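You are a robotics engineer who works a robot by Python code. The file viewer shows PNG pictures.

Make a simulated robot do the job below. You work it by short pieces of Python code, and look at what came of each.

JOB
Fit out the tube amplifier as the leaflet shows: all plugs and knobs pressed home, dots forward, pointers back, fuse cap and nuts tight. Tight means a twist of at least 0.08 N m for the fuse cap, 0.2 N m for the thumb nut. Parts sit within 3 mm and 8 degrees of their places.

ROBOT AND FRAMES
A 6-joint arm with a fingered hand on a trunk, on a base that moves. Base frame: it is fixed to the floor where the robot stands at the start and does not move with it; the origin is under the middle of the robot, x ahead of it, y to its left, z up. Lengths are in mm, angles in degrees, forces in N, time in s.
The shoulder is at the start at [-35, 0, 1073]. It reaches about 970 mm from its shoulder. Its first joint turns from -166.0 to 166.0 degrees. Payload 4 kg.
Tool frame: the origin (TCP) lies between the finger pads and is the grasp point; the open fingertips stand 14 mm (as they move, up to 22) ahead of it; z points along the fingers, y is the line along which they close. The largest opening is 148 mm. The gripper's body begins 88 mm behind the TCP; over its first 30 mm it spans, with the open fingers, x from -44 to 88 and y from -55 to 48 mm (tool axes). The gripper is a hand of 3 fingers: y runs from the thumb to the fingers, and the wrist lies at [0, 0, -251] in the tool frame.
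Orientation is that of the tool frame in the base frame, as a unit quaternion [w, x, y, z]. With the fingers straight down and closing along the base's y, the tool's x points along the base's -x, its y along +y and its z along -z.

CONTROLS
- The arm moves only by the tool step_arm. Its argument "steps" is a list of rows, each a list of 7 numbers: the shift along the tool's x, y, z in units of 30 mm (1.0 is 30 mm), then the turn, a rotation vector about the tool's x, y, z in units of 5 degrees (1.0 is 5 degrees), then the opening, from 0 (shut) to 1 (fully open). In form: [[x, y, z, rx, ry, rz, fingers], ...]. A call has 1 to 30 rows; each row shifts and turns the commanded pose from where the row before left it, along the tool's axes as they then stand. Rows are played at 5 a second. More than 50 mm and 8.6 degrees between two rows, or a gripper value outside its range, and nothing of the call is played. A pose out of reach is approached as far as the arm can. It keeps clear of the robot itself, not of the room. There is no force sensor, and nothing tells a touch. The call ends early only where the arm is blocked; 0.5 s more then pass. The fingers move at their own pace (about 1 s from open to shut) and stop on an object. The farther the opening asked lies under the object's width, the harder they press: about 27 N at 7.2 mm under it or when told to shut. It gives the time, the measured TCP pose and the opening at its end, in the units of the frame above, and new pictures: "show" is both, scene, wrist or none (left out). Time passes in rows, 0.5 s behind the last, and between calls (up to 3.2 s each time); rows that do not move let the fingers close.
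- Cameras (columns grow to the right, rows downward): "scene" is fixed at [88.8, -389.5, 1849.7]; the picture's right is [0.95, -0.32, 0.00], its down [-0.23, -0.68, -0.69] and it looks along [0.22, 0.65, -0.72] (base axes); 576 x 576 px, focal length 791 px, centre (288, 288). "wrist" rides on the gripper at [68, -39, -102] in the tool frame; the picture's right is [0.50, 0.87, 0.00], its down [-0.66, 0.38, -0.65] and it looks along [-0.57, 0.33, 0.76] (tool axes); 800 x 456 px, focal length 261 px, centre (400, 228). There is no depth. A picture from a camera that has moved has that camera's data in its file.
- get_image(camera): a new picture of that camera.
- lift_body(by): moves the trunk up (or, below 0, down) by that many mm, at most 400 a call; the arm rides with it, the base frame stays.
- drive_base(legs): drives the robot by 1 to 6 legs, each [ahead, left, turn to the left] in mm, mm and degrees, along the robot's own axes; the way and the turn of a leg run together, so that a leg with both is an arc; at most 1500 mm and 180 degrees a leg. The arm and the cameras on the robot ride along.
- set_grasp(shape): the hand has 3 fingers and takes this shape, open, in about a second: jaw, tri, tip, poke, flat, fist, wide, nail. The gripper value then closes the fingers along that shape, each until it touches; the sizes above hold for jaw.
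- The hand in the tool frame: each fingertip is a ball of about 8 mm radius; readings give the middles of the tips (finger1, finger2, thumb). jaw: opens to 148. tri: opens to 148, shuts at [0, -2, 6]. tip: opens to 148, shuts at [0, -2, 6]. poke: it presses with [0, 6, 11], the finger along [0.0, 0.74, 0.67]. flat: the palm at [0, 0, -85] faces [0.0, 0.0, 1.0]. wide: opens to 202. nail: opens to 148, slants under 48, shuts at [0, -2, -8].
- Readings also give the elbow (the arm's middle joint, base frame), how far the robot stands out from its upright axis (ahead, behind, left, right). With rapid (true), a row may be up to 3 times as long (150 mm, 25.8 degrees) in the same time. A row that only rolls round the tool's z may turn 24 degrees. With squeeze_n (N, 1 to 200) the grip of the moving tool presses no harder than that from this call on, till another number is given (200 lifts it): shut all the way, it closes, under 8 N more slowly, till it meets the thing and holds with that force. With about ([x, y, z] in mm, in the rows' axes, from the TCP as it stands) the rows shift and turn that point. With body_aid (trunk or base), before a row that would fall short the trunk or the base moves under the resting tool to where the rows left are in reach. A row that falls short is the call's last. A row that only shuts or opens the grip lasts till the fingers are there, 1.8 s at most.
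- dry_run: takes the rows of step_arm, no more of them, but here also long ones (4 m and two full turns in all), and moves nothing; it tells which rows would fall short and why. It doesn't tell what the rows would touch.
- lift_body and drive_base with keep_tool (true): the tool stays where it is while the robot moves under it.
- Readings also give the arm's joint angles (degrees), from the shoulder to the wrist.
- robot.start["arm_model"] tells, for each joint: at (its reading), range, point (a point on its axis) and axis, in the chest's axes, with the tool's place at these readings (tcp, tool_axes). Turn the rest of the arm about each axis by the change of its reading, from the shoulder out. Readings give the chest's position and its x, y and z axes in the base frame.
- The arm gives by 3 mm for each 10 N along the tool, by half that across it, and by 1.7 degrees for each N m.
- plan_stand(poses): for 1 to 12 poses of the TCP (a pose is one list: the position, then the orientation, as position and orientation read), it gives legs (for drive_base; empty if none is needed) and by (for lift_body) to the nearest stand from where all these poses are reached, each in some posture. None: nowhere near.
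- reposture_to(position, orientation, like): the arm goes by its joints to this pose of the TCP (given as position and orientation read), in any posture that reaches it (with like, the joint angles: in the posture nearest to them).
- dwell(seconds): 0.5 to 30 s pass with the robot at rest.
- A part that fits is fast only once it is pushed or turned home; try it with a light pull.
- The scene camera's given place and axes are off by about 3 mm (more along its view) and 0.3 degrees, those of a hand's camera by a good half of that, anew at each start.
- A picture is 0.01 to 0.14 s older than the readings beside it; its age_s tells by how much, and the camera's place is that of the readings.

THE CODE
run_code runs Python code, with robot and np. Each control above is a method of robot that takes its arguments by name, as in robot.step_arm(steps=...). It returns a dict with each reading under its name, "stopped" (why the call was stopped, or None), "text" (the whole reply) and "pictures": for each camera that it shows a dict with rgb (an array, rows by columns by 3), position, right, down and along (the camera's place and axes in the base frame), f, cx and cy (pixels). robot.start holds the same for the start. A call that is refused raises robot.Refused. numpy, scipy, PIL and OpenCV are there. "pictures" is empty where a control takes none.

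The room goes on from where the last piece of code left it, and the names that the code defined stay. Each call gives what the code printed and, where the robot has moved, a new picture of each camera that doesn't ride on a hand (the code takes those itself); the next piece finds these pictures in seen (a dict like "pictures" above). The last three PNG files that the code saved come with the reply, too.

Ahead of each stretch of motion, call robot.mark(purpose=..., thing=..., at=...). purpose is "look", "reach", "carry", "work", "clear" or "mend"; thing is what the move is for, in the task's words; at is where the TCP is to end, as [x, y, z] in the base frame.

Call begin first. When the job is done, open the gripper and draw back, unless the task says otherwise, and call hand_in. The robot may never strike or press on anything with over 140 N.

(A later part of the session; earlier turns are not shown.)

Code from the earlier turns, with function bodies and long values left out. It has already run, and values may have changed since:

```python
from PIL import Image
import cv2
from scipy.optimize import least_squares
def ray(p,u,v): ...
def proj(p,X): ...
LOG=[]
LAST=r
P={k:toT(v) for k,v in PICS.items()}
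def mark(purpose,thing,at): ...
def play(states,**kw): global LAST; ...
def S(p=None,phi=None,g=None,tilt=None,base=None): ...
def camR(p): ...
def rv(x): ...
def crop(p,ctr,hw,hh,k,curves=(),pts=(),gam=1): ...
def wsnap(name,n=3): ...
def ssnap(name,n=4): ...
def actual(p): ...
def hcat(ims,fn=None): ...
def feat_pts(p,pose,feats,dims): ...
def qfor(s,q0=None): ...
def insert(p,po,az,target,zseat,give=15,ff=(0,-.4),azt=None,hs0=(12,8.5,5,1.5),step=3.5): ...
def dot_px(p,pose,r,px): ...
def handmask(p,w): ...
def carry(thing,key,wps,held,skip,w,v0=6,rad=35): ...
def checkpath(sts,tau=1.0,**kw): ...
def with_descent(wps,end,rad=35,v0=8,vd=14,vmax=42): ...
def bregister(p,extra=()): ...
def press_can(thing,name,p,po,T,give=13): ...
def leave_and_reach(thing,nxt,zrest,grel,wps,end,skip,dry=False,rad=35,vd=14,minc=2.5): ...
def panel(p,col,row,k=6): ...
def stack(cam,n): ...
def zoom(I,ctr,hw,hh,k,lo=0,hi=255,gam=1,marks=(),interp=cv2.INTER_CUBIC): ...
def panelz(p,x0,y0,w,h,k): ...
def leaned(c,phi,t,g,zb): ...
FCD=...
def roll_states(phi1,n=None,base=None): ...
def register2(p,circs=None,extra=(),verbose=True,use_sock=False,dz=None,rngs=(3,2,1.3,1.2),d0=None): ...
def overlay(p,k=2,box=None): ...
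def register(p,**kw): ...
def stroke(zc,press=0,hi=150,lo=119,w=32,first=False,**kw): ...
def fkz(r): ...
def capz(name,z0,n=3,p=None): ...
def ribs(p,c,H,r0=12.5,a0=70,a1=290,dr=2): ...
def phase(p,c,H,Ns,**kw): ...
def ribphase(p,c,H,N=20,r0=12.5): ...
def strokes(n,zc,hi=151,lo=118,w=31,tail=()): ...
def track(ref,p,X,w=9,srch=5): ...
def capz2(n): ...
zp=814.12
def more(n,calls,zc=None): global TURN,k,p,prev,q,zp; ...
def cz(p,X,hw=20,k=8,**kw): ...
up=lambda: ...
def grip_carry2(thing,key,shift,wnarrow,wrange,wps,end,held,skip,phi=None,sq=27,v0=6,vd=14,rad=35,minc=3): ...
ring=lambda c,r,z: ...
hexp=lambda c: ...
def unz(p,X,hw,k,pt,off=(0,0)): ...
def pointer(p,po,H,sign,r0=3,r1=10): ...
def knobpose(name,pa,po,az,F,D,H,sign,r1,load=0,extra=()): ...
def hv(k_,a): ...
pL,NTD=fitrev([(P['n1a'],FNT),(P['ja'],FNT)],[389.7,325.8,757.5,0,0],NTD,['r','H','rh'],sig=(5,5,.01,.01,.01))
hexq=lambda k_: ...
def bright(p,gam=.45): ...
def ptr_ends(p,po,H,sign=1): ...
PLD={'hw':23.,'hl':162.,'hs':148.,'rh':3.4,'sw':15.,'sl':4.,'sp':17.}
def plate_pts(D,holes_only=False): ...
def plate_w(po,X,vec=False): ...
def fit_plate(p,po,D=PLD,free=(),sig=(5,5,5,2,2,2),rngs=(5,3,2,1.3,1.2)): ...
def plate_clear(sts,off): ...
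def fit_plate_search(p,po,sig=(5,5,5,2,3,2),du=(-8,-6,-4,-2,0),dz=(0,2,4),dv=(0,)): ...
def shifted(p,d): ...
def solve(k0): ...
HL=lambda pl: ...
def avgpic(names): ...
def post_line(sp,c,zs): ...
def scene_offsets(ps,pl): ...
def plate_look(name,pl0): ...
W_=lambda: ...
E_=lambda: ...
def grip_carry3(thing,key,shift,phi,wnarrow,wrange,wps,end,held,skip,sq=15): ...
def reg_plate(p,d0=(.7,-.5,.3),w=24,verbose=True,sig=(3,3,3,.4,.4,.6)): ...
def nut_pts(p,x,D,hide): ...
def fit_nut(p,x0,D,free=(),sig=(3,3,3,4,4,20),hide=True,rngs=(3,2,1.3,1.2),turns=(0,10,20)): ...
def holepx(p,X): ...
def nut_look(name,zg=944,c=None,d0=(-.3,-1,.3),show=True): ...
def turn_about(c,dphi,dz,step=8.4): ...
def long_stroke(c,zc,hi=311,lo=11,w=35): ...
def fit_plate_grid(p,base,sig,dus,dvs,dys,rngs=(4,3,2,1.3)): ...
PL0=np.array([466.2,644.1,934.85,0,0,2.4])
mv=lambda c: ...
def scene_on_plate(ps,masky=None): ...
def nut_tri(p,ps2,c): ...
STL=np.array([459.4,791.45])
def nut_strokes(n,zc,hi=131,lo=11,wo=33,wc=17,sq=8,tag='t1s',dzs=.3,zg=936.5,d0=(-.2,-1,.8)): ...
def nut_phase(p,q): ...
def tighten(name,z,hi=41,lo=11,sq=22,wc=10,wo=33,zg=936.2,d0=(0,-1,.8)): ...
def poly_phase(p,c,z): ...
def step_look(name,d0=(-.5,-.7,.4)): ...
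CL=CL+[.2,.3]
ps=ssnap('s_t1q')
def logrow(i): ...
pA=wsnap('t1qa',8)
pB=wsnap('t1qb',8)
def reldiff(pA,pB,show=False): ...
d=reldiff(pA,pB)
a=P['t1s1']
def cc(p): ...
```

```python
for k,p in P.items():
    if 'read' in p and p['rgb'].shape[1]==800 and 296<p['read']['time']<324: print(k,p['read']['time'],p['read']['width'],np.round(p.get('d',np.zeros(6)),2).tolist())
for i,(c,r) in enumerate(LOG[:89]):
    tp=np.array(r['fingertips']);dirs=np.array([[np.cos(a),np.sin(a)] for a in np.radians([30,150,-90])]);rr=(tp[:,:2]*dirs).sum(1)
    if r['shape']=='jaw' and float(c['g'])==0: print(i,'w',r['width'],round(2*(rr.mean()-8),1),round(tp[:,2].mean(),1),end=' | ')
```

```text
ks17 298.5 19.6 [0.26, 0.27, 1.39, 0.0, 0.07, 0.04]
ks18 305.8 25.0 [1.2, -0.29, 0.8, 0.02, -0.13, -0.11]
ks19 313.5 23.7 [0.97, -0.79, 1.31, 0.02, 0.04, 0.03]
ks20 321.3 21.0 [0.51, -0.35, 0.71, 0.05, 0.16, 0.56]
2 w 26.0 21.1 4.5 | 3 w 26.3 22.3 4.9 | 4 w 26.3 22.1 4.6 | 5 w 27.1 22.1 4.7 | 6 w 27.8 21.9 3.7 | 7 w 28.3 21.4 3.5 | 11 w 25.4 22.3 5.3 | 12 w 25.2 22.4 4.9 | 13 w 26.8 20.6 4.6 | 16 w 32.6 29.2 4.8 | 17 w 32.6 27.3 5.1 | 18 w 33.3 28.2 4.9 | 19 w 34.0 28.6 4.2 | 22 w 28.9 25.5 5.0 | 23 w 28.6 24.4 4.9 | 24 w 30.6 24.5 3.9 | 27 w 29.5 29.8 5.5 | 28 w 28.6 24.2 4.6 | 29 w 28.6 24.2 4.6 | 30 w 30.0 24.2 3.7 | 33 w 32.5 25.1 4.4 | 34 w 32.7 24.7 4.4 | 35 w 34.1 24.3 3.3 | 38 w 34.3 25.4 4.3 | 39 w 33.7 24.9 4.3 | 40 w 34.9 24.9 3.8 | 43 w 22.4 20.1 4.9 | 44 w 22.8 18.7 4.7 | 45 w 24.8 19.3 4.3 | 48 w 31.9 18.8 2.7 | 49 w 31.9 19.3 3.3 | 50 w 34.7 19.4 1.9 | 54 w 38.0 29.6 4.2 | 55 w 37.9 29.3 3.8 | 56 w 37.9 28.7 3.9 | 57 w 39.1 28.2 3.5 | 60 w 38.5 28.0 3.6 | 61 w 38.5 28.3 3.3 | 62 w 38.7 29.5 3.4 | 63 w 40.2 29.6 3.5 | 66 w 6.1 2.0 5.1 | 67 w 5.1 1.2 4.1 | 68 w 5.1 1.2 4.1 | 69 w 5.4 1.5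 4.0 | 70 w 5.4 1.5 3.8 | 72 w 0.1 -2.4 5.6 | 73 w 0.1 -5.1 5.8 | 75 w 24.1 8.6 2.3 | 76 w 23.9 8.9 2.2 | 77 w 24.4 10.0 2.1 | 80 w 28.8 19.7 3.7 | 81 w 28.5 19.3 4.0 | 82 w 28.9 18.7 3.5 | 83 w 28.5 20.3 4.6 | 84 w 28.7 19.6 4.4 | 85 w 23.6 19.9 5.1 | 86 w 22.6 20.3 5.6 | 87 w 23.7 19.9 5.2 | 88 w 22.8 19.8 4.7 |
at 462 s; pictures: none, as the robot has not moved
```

```python
print(FCD,zp,NTD)
def cc2(p): return np.array(Image.fromarray((255*(p['rgb']/255.)**.7).astype(np.uint8)).crop((310,140,490,280)).resize((180*4,140*4),Image.LANCZOS))
Image.fromarray(np.vstack([np.hstack([cc2(P['ks19']),cc2(P['ks20'])]),np.hstack([cc2(P['t1m']),cc2(P['t1n'])])])).save('cmp2.png')
for k in ['ks19','ks20']+[k for k in P if k.startswith('t1')]:
    p=P[k];print(k,p['read']['time'],p['read']['width'],np.round(p.get('d',np.zeros(6)),2).tolist(),np.round(actual(p)[0],1))
```

```text
{'rt': np.float64(12.47294344731492), 'H': np.float64(23.824716677126396), 'r': np.float64(12.43168767532038)} 812.2317090701787 {'r': 12.55, 'H': 14.0, 'rh': np.float64(3.154184826792941), 'hb': 5.0}
ks19 313.5 23.7 [0.97, -0.79, 1.31, 0.02, 0.04, 0.03] [413.2 502.3 832.1]
ks20 321.3 21.0 [0.51, -0.35, 0.71, 0.05, 0.16, 0.56] [412.7 502.7 831.5]
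t1a 402.0 39.1 [2.18, -0.31, 3.64, -0.15, -0.22, 0.19] [391.5 326.  774.4]
t1c 407.4 32.1 [-0.41, -1.18, 0.14, -0.03, 0.01, 0.12] [472.6 787.2 971.1]
t1d 408.8 32.8 [-0.22, -0.96, 4.16, 0.17, -0.24, 0.06] [474.4 788.9 960.6]
t1e 410.0 31.9 [-0.3, -0.79, 0.16, 0.12, -0.21, 0.09] [472.8 788.6 957.1]
t1f 410.7 31.8 [-0.59, -1.01, 1.26, 0.15, -0.27, 0.08] [472.5 788.3 953.6]
t1g 415.5 31.4 [-0.13, -1.67, 1.55, -0.15, 0.07, 0.07] [475.4 784.2 953.3]
t1h 422.2 29.4 [-1.3, -2.65, -0.4, -0.11, 0.14, 0.11] [472.9 785.2 951.6]
t1i 429.4 24.4 [-0.8, -0.88, -0.51, -0.07, 0.09, 0.14] [473.4 787.  951.1]
t1j 441.6 21.9 [1.65, -3.78, 1.79, -0.02, 0.05, -0.09] [476.  783.8 952.8]
t1k 443.2 39.3 [-0.06, -0.67, 0.63, 0.04, 0.03, 0.14] [460.5 792.1 971.6]
t1l 445.3 39.6 [-0.52, -0.14, 2.12, 0.21, -0.4, 0.27] [459.1 792.1 952.7]
t1m 447.6 30.2 [-0.18, -1.12, 0.84, 0.05, 0.1, 0.1] [459.5 790.6 950.4]
t1s1 451.6 28.3 [0.73, -0.67, 0.95, 0.06, 0.55, 0.04] [460.4 791.  950.4]
t1n 454.9 29.1 [-0.91, -0.47, 0.37, -0.06, 0.03, 0.31] [458.8 791.2 949.8]
t1o 456.5 29.1 [-0.96, -0.52, 0.23, -0.13, 0.04, 0.2] [458.7 791.2 949.6]
t1p1 460.0 29.1 [1.69, 0.76, -0.96, -0.09, 0.02, 0.07] [461.6 792.8 948.3]
t1p2 461.0 29.1 [4.03, 0.19, 1.24, 0.3, 0.4, 0.32] [463.9 792.2 950.5]
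t1q 461.0 29.1 [4.76, 0.57, 1.95, 0.43, 0.76, 0.16] [464.7 792.6 951.2]
t1qa 461.0 29.1 [0.0, 0.0, 0.0, 0.0, 0.0, 0.0] [459.9 792.  949.3]
t1qb 462.1 32.2 [1.83, 0.4, 1.07, 0.09, 0.17, -0.07] [461.7 792.4 950.4]
at 462 s; pictures: cmp2.png
```

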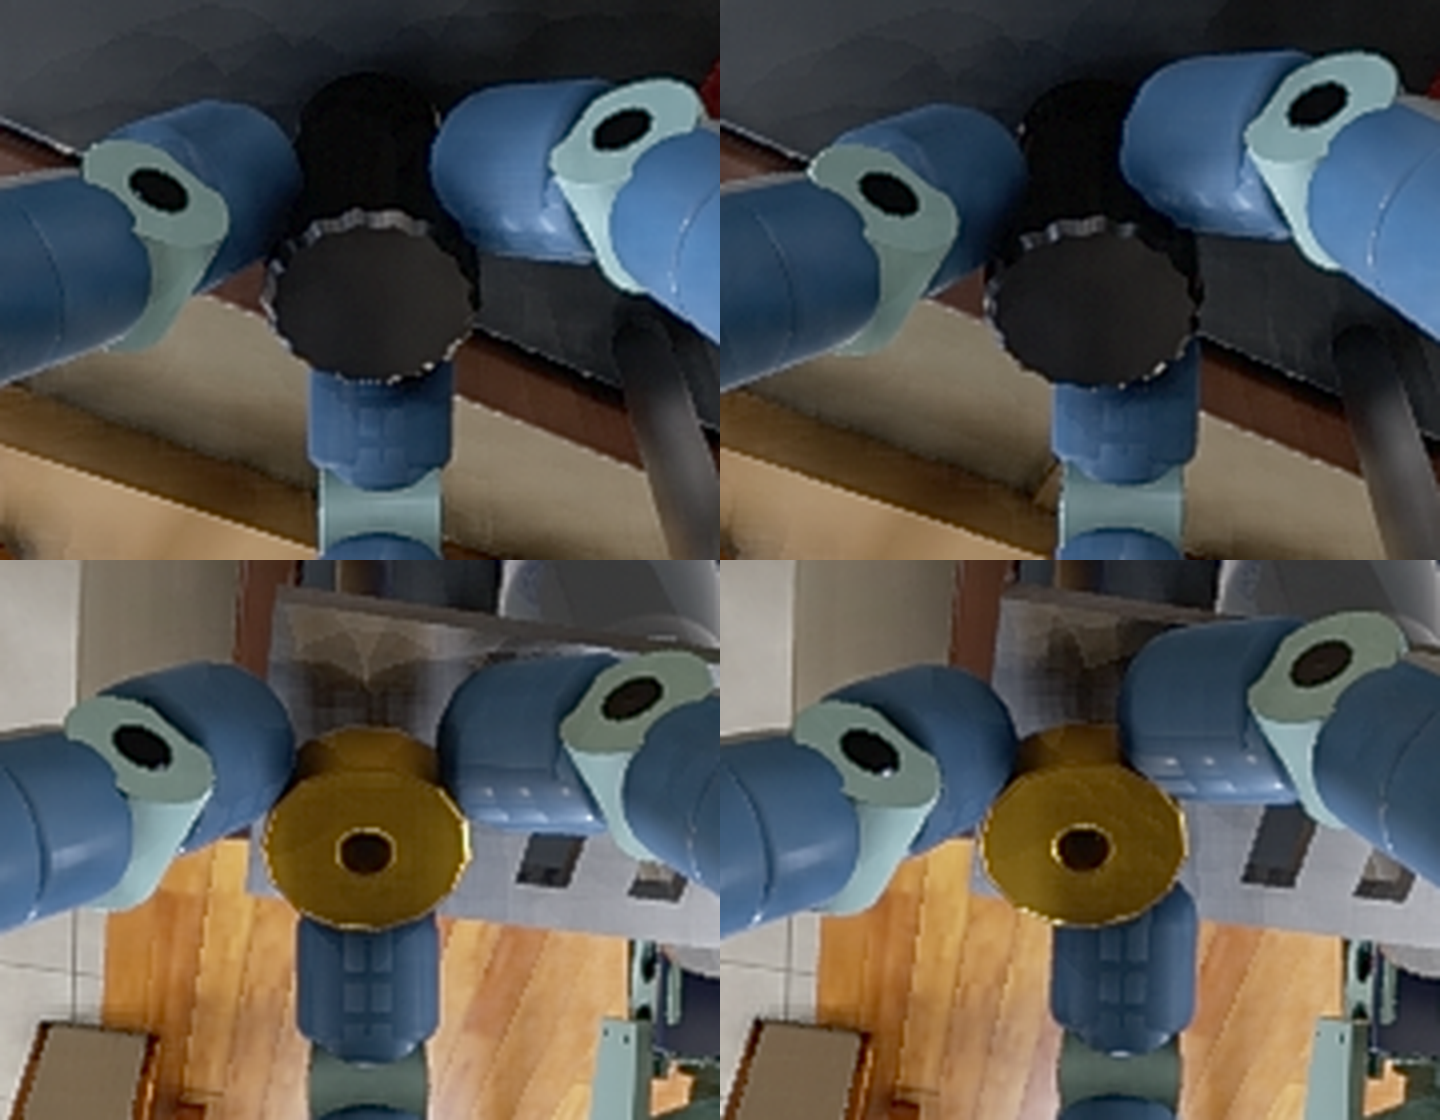

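```python
r=play([S(g=46/148)])
pC=wsnap('t1qc',8)
logrow(len(LOG)-1);print(r['fingertips'])
reg_plate(pC,d0=(.3,0,1),w=46,sig=(3,3,3,.3,.3,1.))
np.set_printoptions(precision=2,suppress=True)
d1=reldiff(pA,pC);d2=reldiff(pB,pC)
hcat([cz(pB,[*STL,944],42,9,gam=.8),cz(pC,[*STL,944],42,9,gam=.8)])
```

```text
t 463.0 cmd [459.9 792.  949.3] 32.0 read-cmd [-1.1 -0.8  0.5] rot [0.12, 0.1, 0.25] w 48.7 q [-46.7, 36.0, 0.0, 73.8, -7.6, 63.8, 136.8] chestz 1078.0
161 463.0 [459.9, 792.0, 949.3] phi 32 g 46 w 48.7 FKd [0.2, -1.7, 1.3] FKrot [0.1, 0.23, 0.23] rd [-1.1, -0.8, 0.5] 0.25 tw [3, 4, 0]
[[28.7, 18.7, 5.4], [-32.2, 15.7, 7.5], [-0.1, -30.0, 6.5]]
on plate 227 d [1.26, 0.09, 0.43, 0.01, 0.14, -0.07] med 0.18
points 300 on plate 20 shift [ 3.   -0.48 -0.33] turn [-0.03 -0.01  0.16] +- [0. 0. 0.] med 1.46
force [20.  -3.2 -1.1] twist about TCP 0.094
points 323 on plate 37 shift [0.5  0.24 0.59] turn [ 0.03 -0.03  0.04] +- [0. 0. 0.] med 1.36
force [3.4 1.6 2. ] twist about TCP 0.021
at 463 s; pictures: scene, v173.png
```

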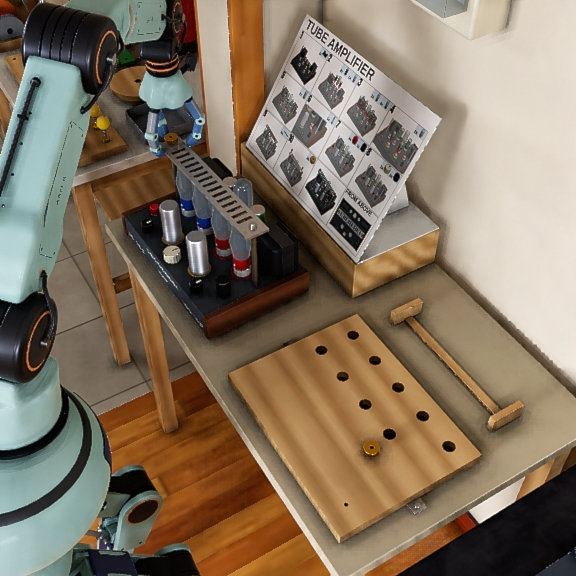

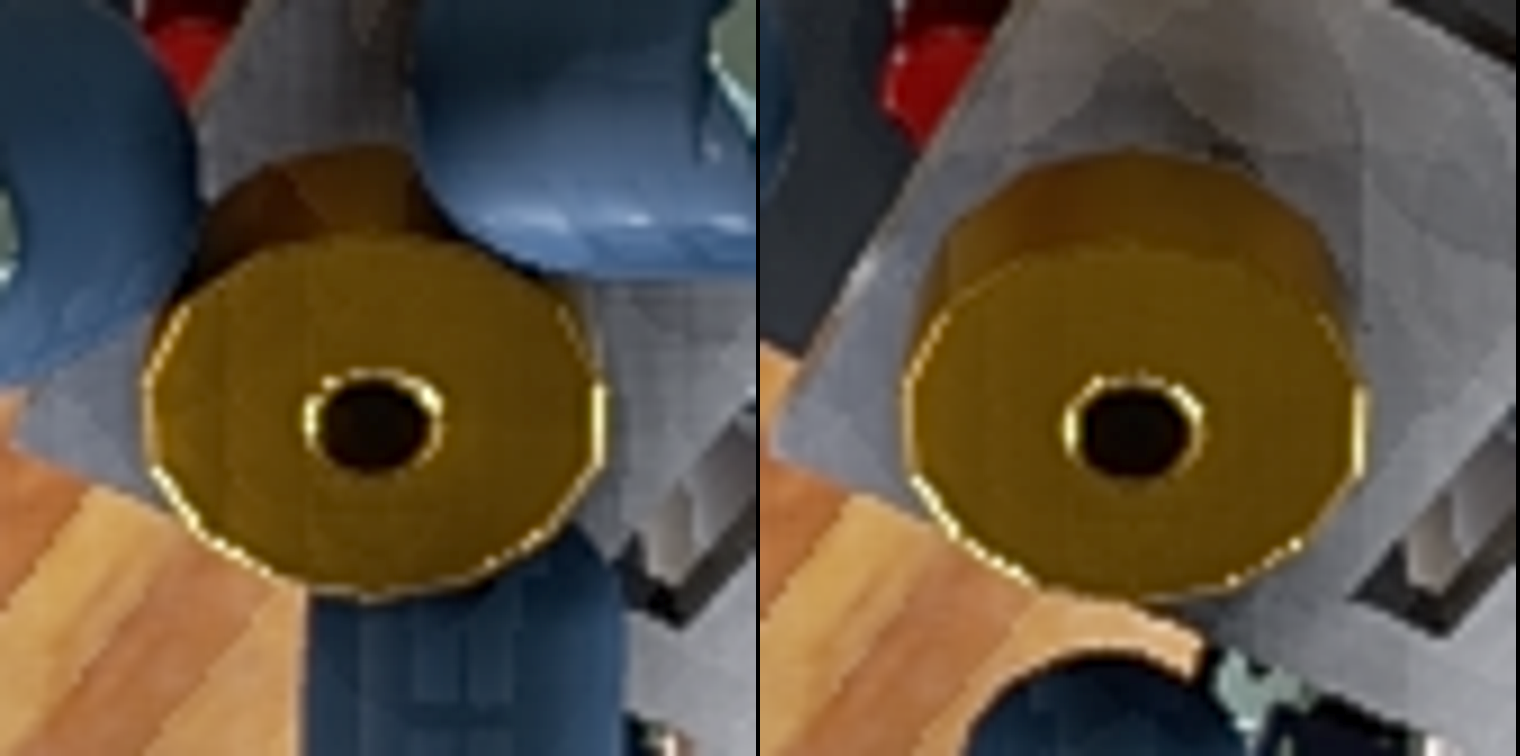

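```python
def lat(r):
    tp=np.array(r['fingertips']);dirs=np.array([[np.cos(a),np.sin(a)] for a in np.radians([30,150,-90])]);rr=(tp[:,:2]*dirs).sum(1);l=tp[:,1]*dirs[:,0]-tp[:,0]*dirs[:,1]
    print('   w',r['width'],'r',np.round(rr,1).tolist(),'lat',np.round(l,1).tolist(),'z',tp[:,2].tolist());return l
b=S(g=0)
r=play([b],squeeze_n=200);lat(r)
pD=wsnap('t1qd',8);d=reldiff(pD,pC)
r=play(roll_states(20,n=2));lat(r);logrow(len(LOG)-1)
pE=wsnap('t1qe',8);reg_plate(pE,d0=(.3,0,1),sig=(3,3,3,.3,.3,1.))
hcat([cz(pD,[*STL,944],42,9,gam=.8),cz(pE,[*STL,944],42,9,gam=.8)])
```

```text
t 464.9 cmd [459.9 792.  949.3] 32.0 read-cmd [-0.77  3.47 -1.  ] rot [0.01, 0.11, 0.25] w 30.2 q [-47.0, 36.3, 0.0, 73.3, -7.7, 64.0, 137.0] chestz 1077.7
   w 30.2 r [25.7, 26.8, 13.4] lat [-8.5, 7.2, -0.4] z [4.4, 5.0, 4.4]
points 283 on plate 27 shift [-0.39  4.54 -0.49] turn [-0.06 -0.07  0.04] +- [0. 0. 0.] med 1.16
force [-2.6 30.2 -1.6] twist about TCP 0.026
t 466.7 cmd [459.9 792.  949.3] 20.0 read-cmd [-1.37  4.93 -0.6 ] rot [0.18, 0.32, 0.53] w 28.3 q [-47.0, 36.4, 0.0, 73.3, -7.6, 63.9, 148.8] chestz 1077.7
   w 28.3 r [22.0, 24.7, 13.4] lat [-13.4, 4.9, -0.4] z [2.5, 5.3, 4.4]
163 466.7 [459.9, 792.0, 949.3] phi 20 g 0 w 28.3 FKd [-1.4, 4.6, -0.6] FKrot [0.08, 0.22, 0.51] rd [-1.4, 4.9, -0.6] 0.53 tw [-31, 11, -2]
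on plate 183 d [2.37, -2.11, 1.42, 0.32, 0.56, -0.03] med 0.17
at 467 s; pictures: scene, v174.png
```

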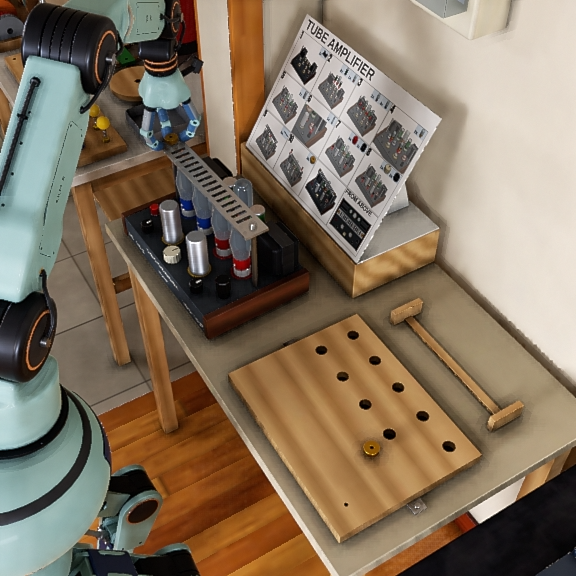

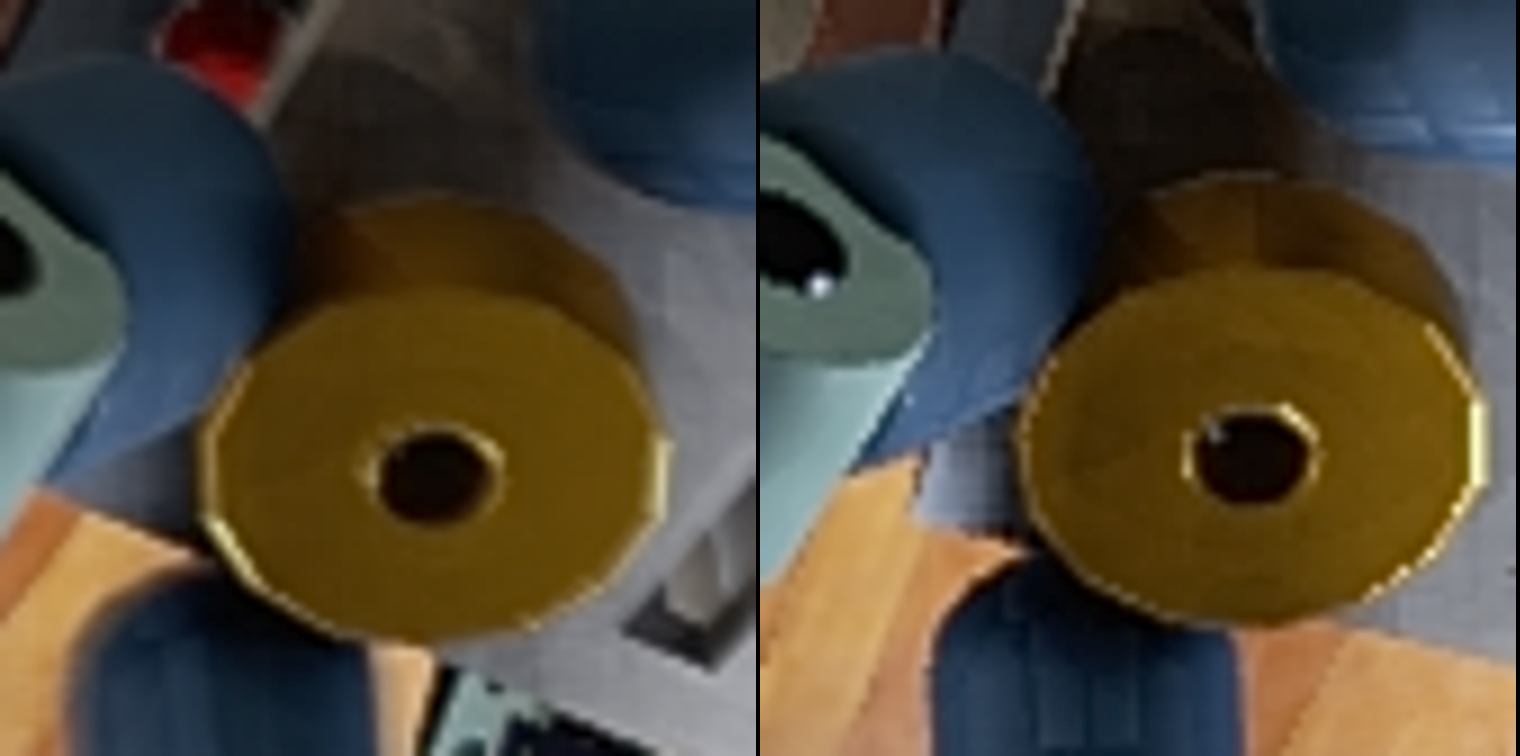

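```python
print(PLD)
print([(r['width'],round(np.mean([t[2] for t in r['fingertips']]),1)) for c,r in LOG if r['shape']=='jaw' and float(c['g'])>.2 and abs(r['width']-float(c['g'])*148)<3])
ps2=ssnap('s_t1qe')
print(np.round(scene_on_plate(ps,masky=165),2),np.round(scene_on_plate(ps2,masky=165),2))
reg_plate(pE,d0=(-.4,6,0),sig=(2,2,2,.3,.3,1.))
def big(p): return np.array(Image.fromarray(p['rgb']).crop((130,100,220,180)).resize((720,640),Image.LANCZOS))
hcat([big(ps),big(ps2)]);hcat([cc(pE)])
```

```text
{'hw': 23.06, 'hl': 162.0, 'hs': 148.0, 'rh': 3.4, 'sw': 14.87, 'sl': 3.87, 'sp': 17.0}
[(62.4, np.float64(5.9)), (44.5, np.float64(6.1)), (36.7, np.float64(5.7)), (44.9, np.float64(5.8)), (40.6, np.float64(5.9)), (48.8, np.float64(6.2)), (44.7, np.float64(4.6)), (44.6, np.float64(6.0)), (40.0, np.float64(5.9)), (44.0, np.float64(5.4)), (46.7, np.float64(5.9)), (43.6, np.float64(6.0)), (40.5, np.float64(4.1)), (43.2, np.float64(6.7)), (40.1, np.float64(4.0)), (41.6, np.float64(5.6)), (35.2, np.float64(5.9)), (41.1, np.float64(5.8)), (37.3, np.float64(2.8)), (49.6, np.float64(6.2)), (51.5, np.float64(5.8)), (46.3, np.float64(3.2)), (51.6, np.float64(5.9)), (31.2, np.float64(5.4)), (38.6, np.float64(6.5)), (32.1, np.float64(6.0)), (45.7, np.float64(5.2)), (41.7, np.float64(3.0)), (39.0, np.float64(6.1)), (33.1, np.float64(3.3)), (38.0, np.float64(6.2)), (34.3, np.float64(3.0)), (91.2, np.float64(5.7)), (91.9, np.float64(5.9)), (86.1, np.float64(5.9)), (85.2, np.float64(6.0)), (48.9, np.float64(6.2)), (49.5, np.float64(6.3)), (48.0, np.float64(6.6)), (49.4, np.float64(5.8)), (48.9, np.float64(6.3)), (49.9, np.float64(5.7)), (95.5, np.float64(6.0)), (39.1, np.float64(5.6)), (39.3, np.float64(5.9)), (39.6, np.float64(5.9)), (32.2, np.float64(3.2)), (48.7, np.float64(6.5))]
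plate [466.44, 644.44, 934.85, -0.0, -0.0, 2.67] {} {np.str_('end'): (13, 0.28), np.str_('front'): (47, 0.38), np.str_('back'): (57, 0.53), np.str_('slot'): (176, 0.22), np.str_('hole'): (18, 0.57)}
plate [466.36, 645.74, 934.85, -0.0, -0.0, 2.67] {} {np.str_('end'): (12, 0.08), np.str_('front'): (29, 0.32), np.str_('back'): (60, 0.3), np.str_('slot'): (176, 0.2), np.str_('hole'): (17, 0.42)}
[466.44 644.44 934.85  -0.    -0.     2.67] [466.36 645.74 934.85  -0.    -0.     2.67]
on plate 275 d [1.25, 3.34, -0.25, 0.07, 1.28, 0.13] med 0.19
at 467 s; pictures: v175.png, v176.png
```

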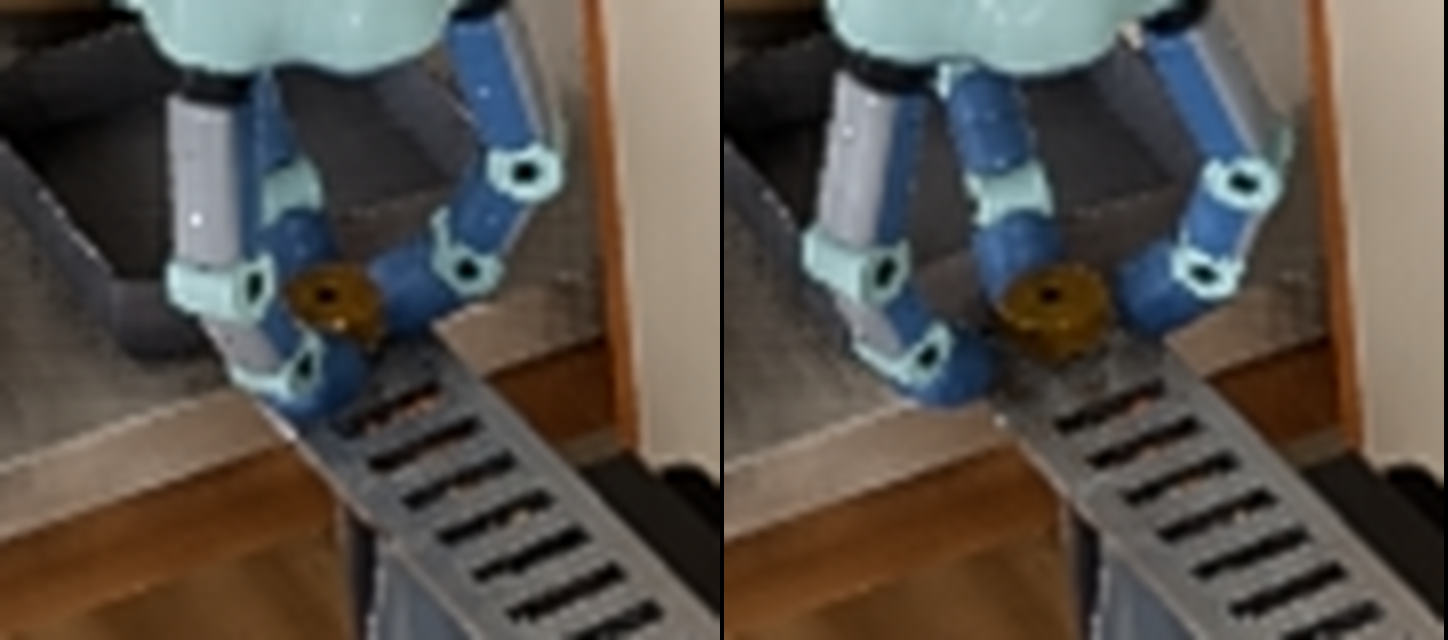

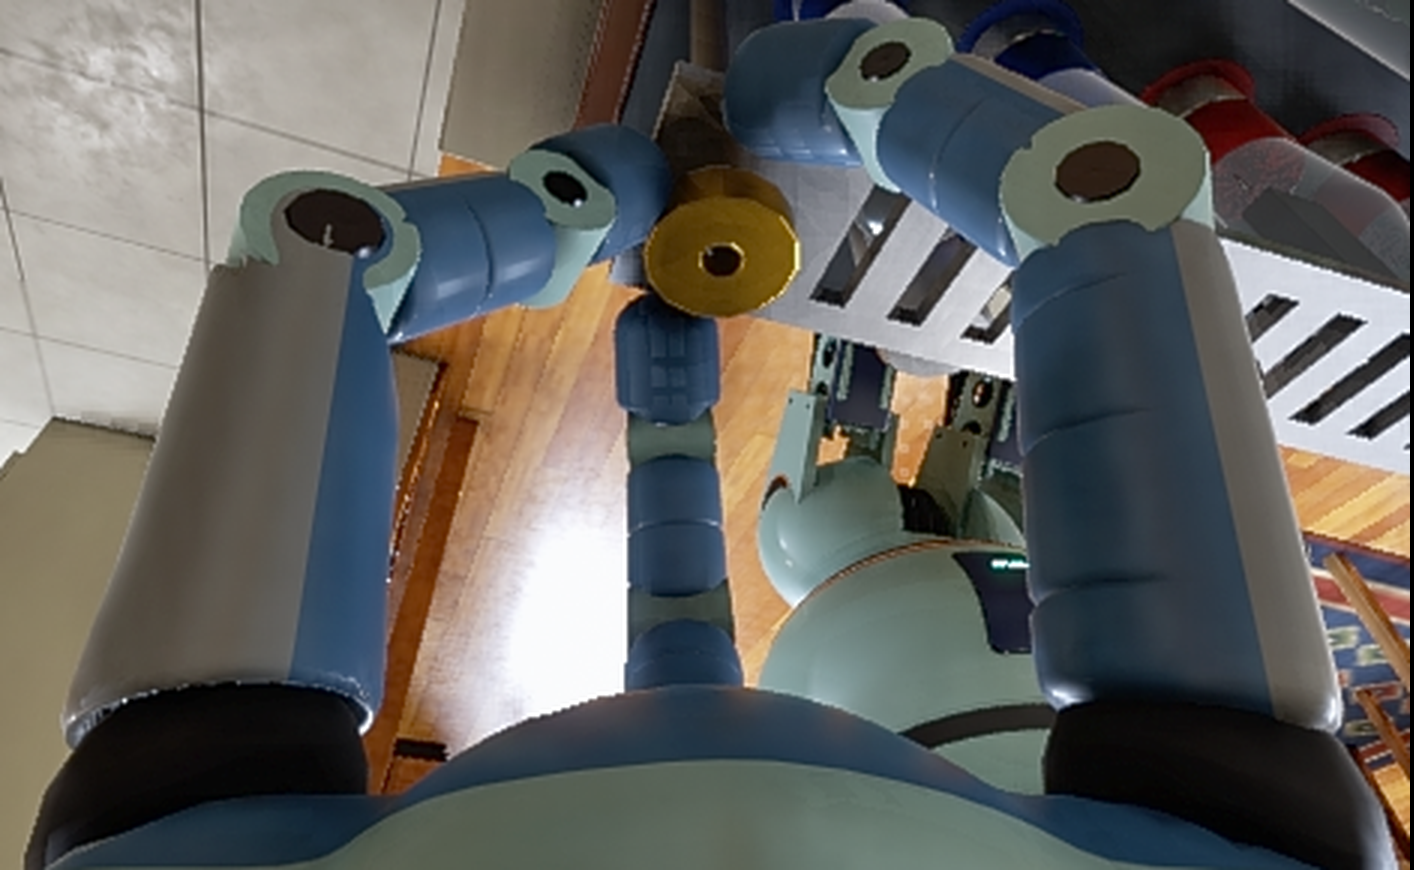

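```python
mark('mend','left thumb nut',[459.9,792,953.3])
b=S(g=38/148);st_=[b];b=S([*CL,953.3],b['phi']+8,base=b);st_.append(b);st_+=roll_states(131,n=5,base=b)
r=play(st_);lat(r);logrow(len(LOG)-1)
pF,q=nut_look('t1r',936.2,c=STL,d0=(0,-.5,1.2))
```

```text
t 469.0 cmd [459.9 792.  953.3] 131.0 read-cmd [ 1.02 -0.    0.9 ] rot [-0.08, -0.08, 0.26] w 38.5 q [-46.9, 35.8, 0.0, 73.4, -8.0, 64.3, 38.1] chestz 1077.5
   w 38.5 r [26.8, 26.6, 27.7] lat [0.9, 0.7, 0.9] z [5.9, 5.9, 6.6]
164 469.0 [459.9, 792.0, 953.3] phi 131 g 38 w 38.5 FKd [2.0, 0.2, 1.4] FKrot [-0.05, -0.13, 0.23] rd [1.0, -0.0, 0.9] 0.26 tw [2, 2, 2]
on plate 100 d [0.87, 1.21, 1.22, -0.06, 0.03, 0.16] med 0.17
t1r hand [460.77 793.21 954.52] nut foot z 935.44 beside the axis [0.92 0.81] in hand -19.08 px [401.  207.4] tip twist [2.  1.5 1.9] tips z [5.9 5.9 6.6]
at 469 s; pictures: scene, v177.png
```

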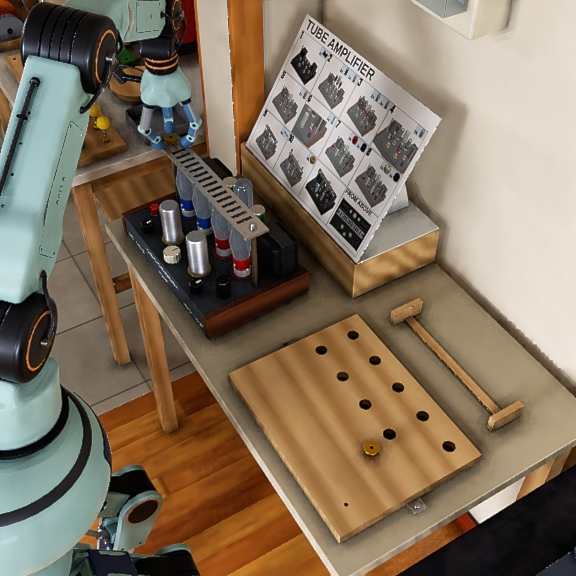

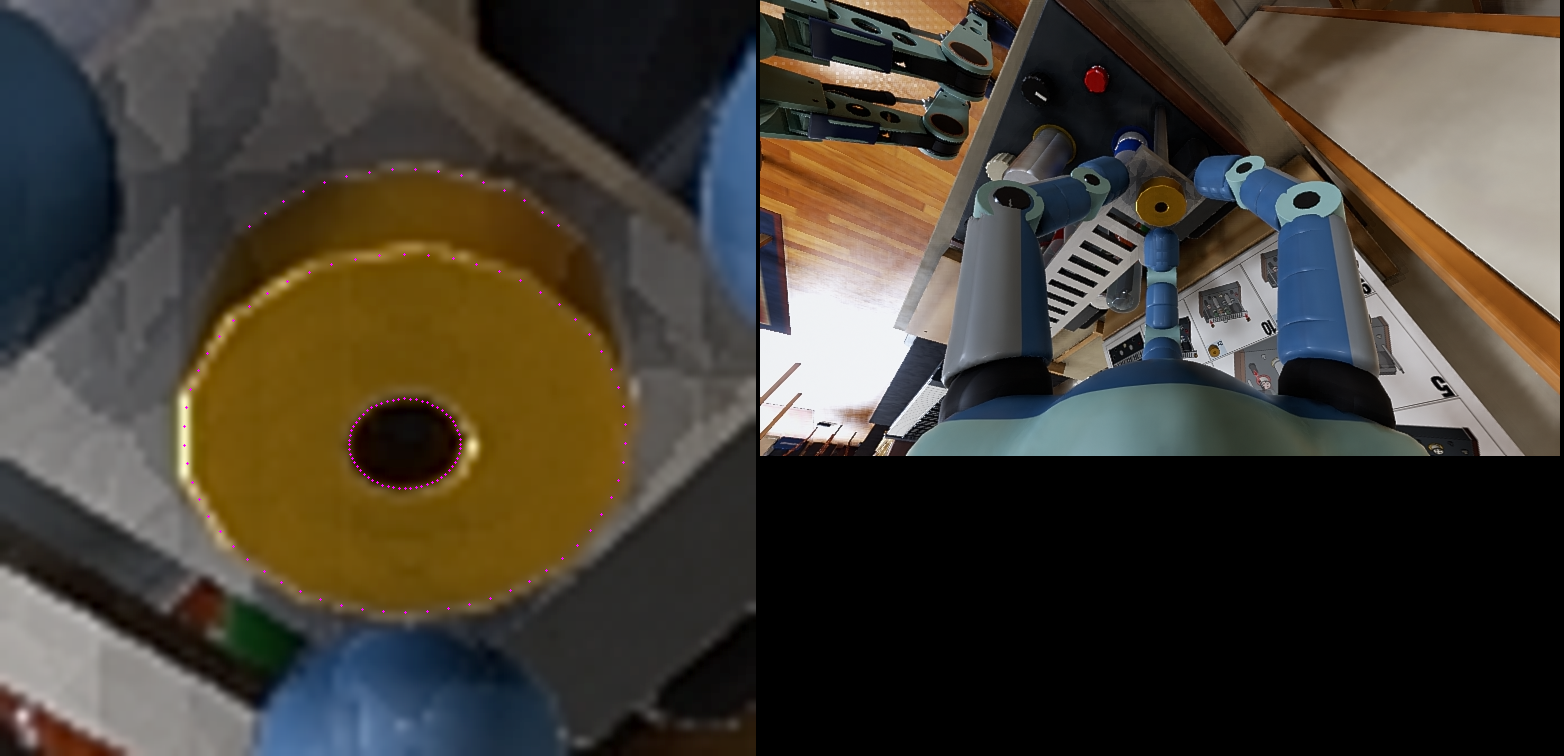

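```python
ps3=ssnap('s_t1r');print(np.round(scene_on_plate(ps3,masky=165),2))
def tri2(obs):
    A=np.zeros((3,3));b=np.zeros(3)
    for p,u,v in obs:
        o,d=ray(p,u,v);d=d/np.linalg.norm(d);M=np.eye(3)-np.outer(d,d);A+=M;b+=M@o
    X=np.linalg.solve(A,b);return X,[round(float(np.linalg.norm(proj(p,X)-[u,v])),2) for p,u,v in obs]
oC=holepx(pC,[*STL,950]);oF=holepx(pF,[*STL,949.5]);print(oC[1:],oF[1:],tri2([oC,oF]))
pl=P['t1l'];pm=P['t1m'];print(tri2([holepx(pl,[*STL,950.5]),holepx(pm,[*STL,950.5])]))
X,_,_=plate_pts(PLD);X=plate_w(PL0,X)
hcat([crop(pF,(400,200),110,100,4,curves=[X],gam=.7),crop(pC,(400,200),110,100,4,curves=[X],gam=.7)])
```

```text
plate [466.35, 643.8, 934.85, -0.0, -0.0, 2.37] {} {np.str_('end'): (14, 0.13), np.str_('front'): (31, 0.19), np.str_('back'): (60, 0.17), np.str_('slot'): (176, 0.25), np.str_('hole'): (17, 0.38)}
[466.35 643.8  934.85  -0.    -0.     2.37]
(np.float64(401.4857964705988), np.float64(214.32958168946658)) (np.float64(401.0166596960151), np.float64(207.39332152996133)) (array([460.12, 792.39, 949.91]), [0.24, 0.23])
(array([459.22, 791.33, 950.79]), [0.16, 0.17])
crop origin 290 100 k 4
crop origin 290 100 k 4
at 469 s; pictures: v178.png
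```

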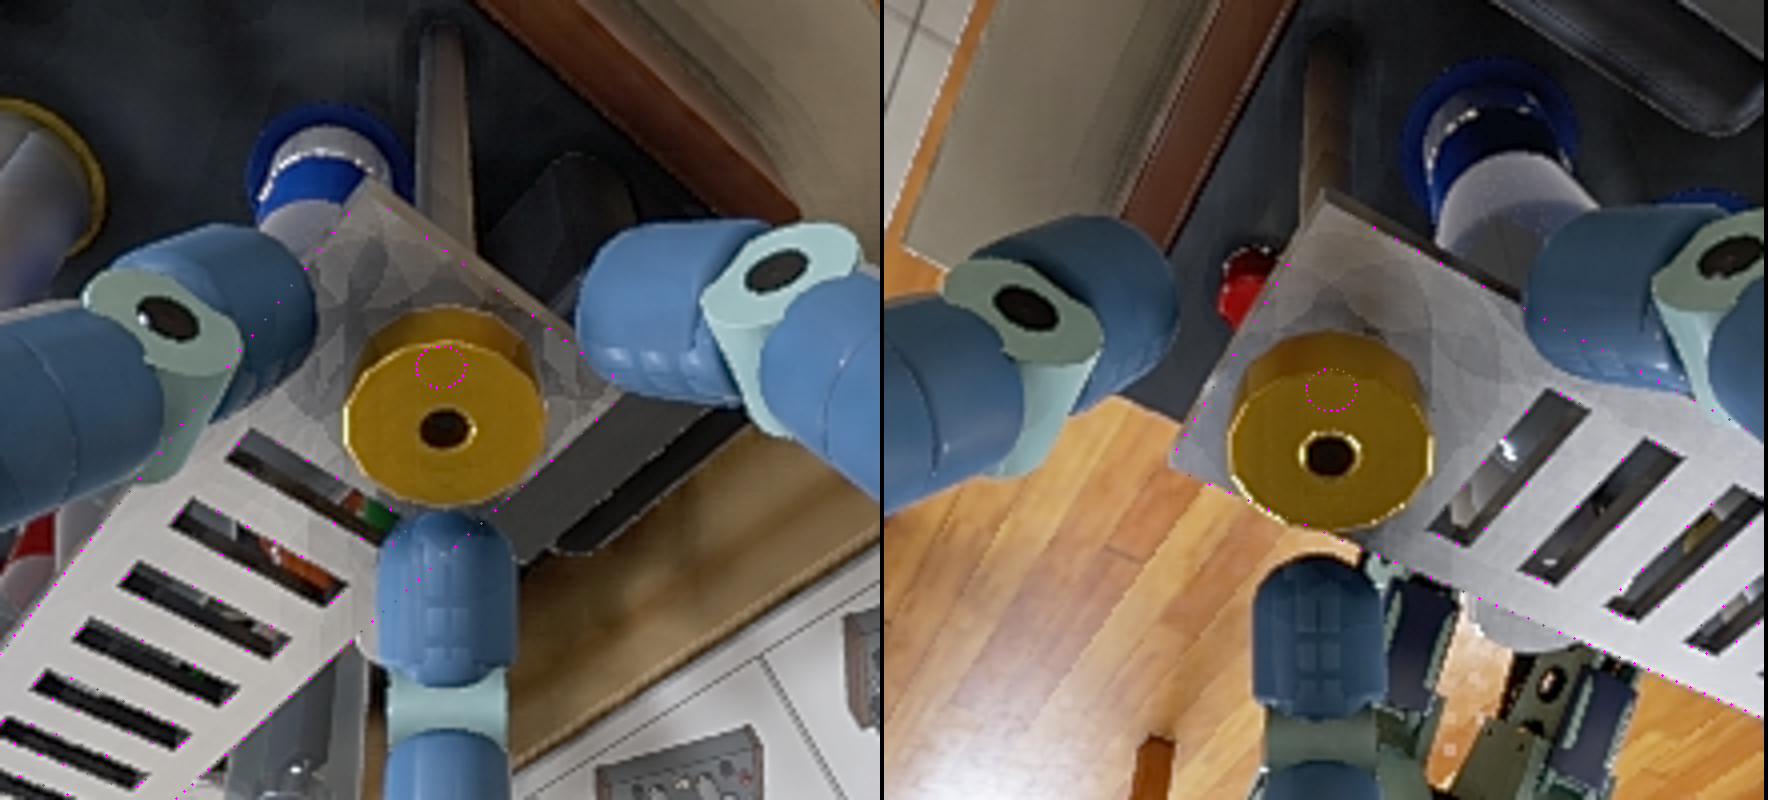

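```python
mark('work','left thumb nut',[459.9,792,953.3])
b=S(g=17/148);st_=[b,b]+roll_states(11,n=6,base=b)
r=play(st_,squeeze_n=8);lat(r);logrow(len(LOG)-1)
STL=np.array([459.8,792.0])
pG,q=nut_look('t1t',935.8,c=STL,d0=(0,-.5,.8))
```

```text
t 471.5 cmd [459.9 792.  953.3] 11.0 read-cmd [-0.11  0.45  0.3 ] rot [0.17, 0.19, -0.1] w 24.4 q [-46.8, 35.7, 0.0, 73.7, -7.6, 64.1, 158.1] chestz 1077.5
   w 24.4 r [17.2, 18.1, 18.7] lat [0.4, 0.7, 0.2] z [5.1, 5.0, 5.4]
165 471.5 [459.9, 792.0, 953.3] phi 11 g 17 w 24.4 FKd [1.0, 0.1, 0.6] FKrot [0.17, 0.15, -0.02] rd [-0.1, 0.5, 0.3] -0.1 tw [1, 2, 1]
on plate 285 d [0.67, -0.08, 0.33, 0.11, 0.19, -0.16] med 0.18
t1t hand [460.57 791.92 953.63] nut foot z 935.54 beside the axis [-0.13  0.65] in hand -18.1 px [401.2 209. ] tip twist [1.5 2.3 0.6] tips z [5.1 5.  5.4]
at 471 s; pictures: scene, v179.png
```

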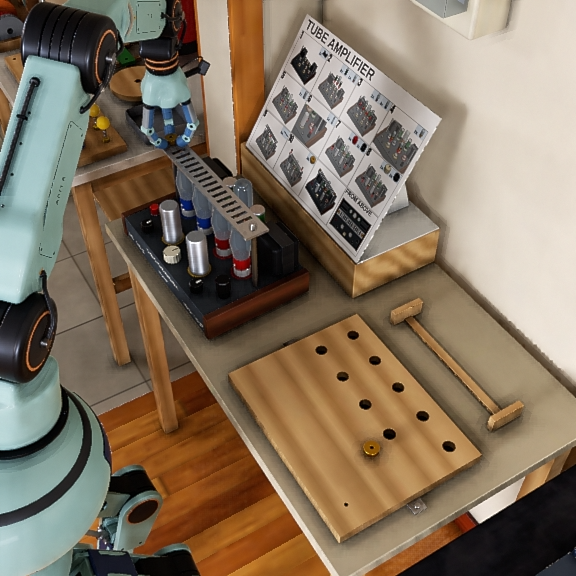

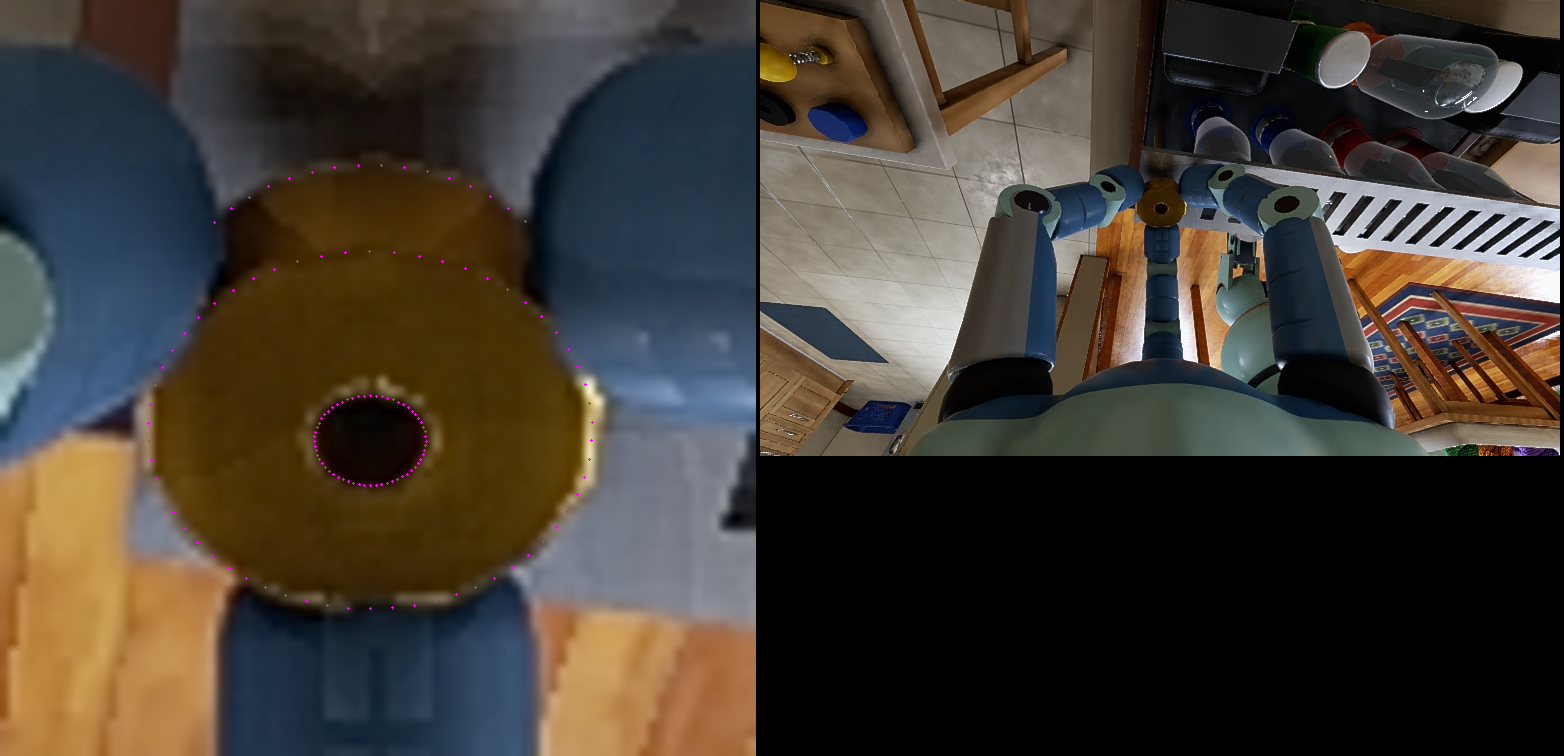

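```python
p,q=nut_strokes(3,953.3,wo=33,dzs=0,zg=935.4,d0=(.5,-.3,.4));lat(LAST);logrow(len(LOG)-1)
```

```text
t 476.5 cmd [459.9 792.  953.3] 11.0 read-cmd [0.2 0.9 0.1] rot [-0.14, -0.08, 0.13] w 24.4 q [-46.9, 35.8, 0.0, 73.6, -7.9, 64.1, 158.2] chestz 1077.5
on plate 276 d [0.63, 0.25, -0.29, -0.16, 0.04, 0.02] med 0.18
t1s2 hand [460.53 792.25 953.01] nut foot z 935.16 beside the axis [-0.09  0.41] in hand -17.85 px [402.3 209.4] tip twist [ 1.5 -0.7  0.6] tips z [5.1 5.6 5.4]
t 481.6 cmd [459.9 792.  953.3] 11.0 read-cmd [-0.16  0.67  0.4 ] rot [0.09, 0.33, 0.25] w 22.8 q [-46.8, 35.7, 0.0, 73.6, -7.6, 64.2, 157.8] chestz 1077.5
on plate 280 d [0.5, -0.02, 0.12, -0.02, 0.24, 0.25] med 0.18
t1s3 hand [460.4  791.98 953.42] nut foot z 934.83 beside the axis [-0.1   0.48] in hand -18.59 px [401.6 208.2] tip twist [ 0.4 -0.7  0.3] tips z [5.2 5.6 6.2]
t 486.5 cmd [459.9 792.  953.3] 11.0 read-cmd [0.06 0.72 0.1 ] rot [0.25, 0.05, 0.01] w 23.8 q [-46.8, 35.6, 0.0, 73.8, -7.7, 63.9, 158.2] chestz 1077.5
on plate 276 d [0.66, 0.15, 0.01, 0.13, 0.11, -0.15] med 0.18
t1s4 hand [460.56 792.15 953.31] nut foot z 934.94 beside the axis [-0.11  0.53] in hand -18.37 px [401.9 208.8] tip twist [-0.3 -0.7  0.3] tips z [5.  5.6 6.2]
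   w 23.8 r [18.8, 18.4, 19.0] lat [-0.1, -0.2, 0.1] z [5.0, 5.6, 6.2]
168 486.5 [459.9, 792.0, 953.3] phi 11 g 17 w 23.8 FKd [1.4, 0.4, 1.0] FKrot [0.25, -0.06, -0.07] rd [0.1, 0.7, 0.1] 0.01 tw [0, -1, 0]
at 486 s; pictures: scene, v180.png
```

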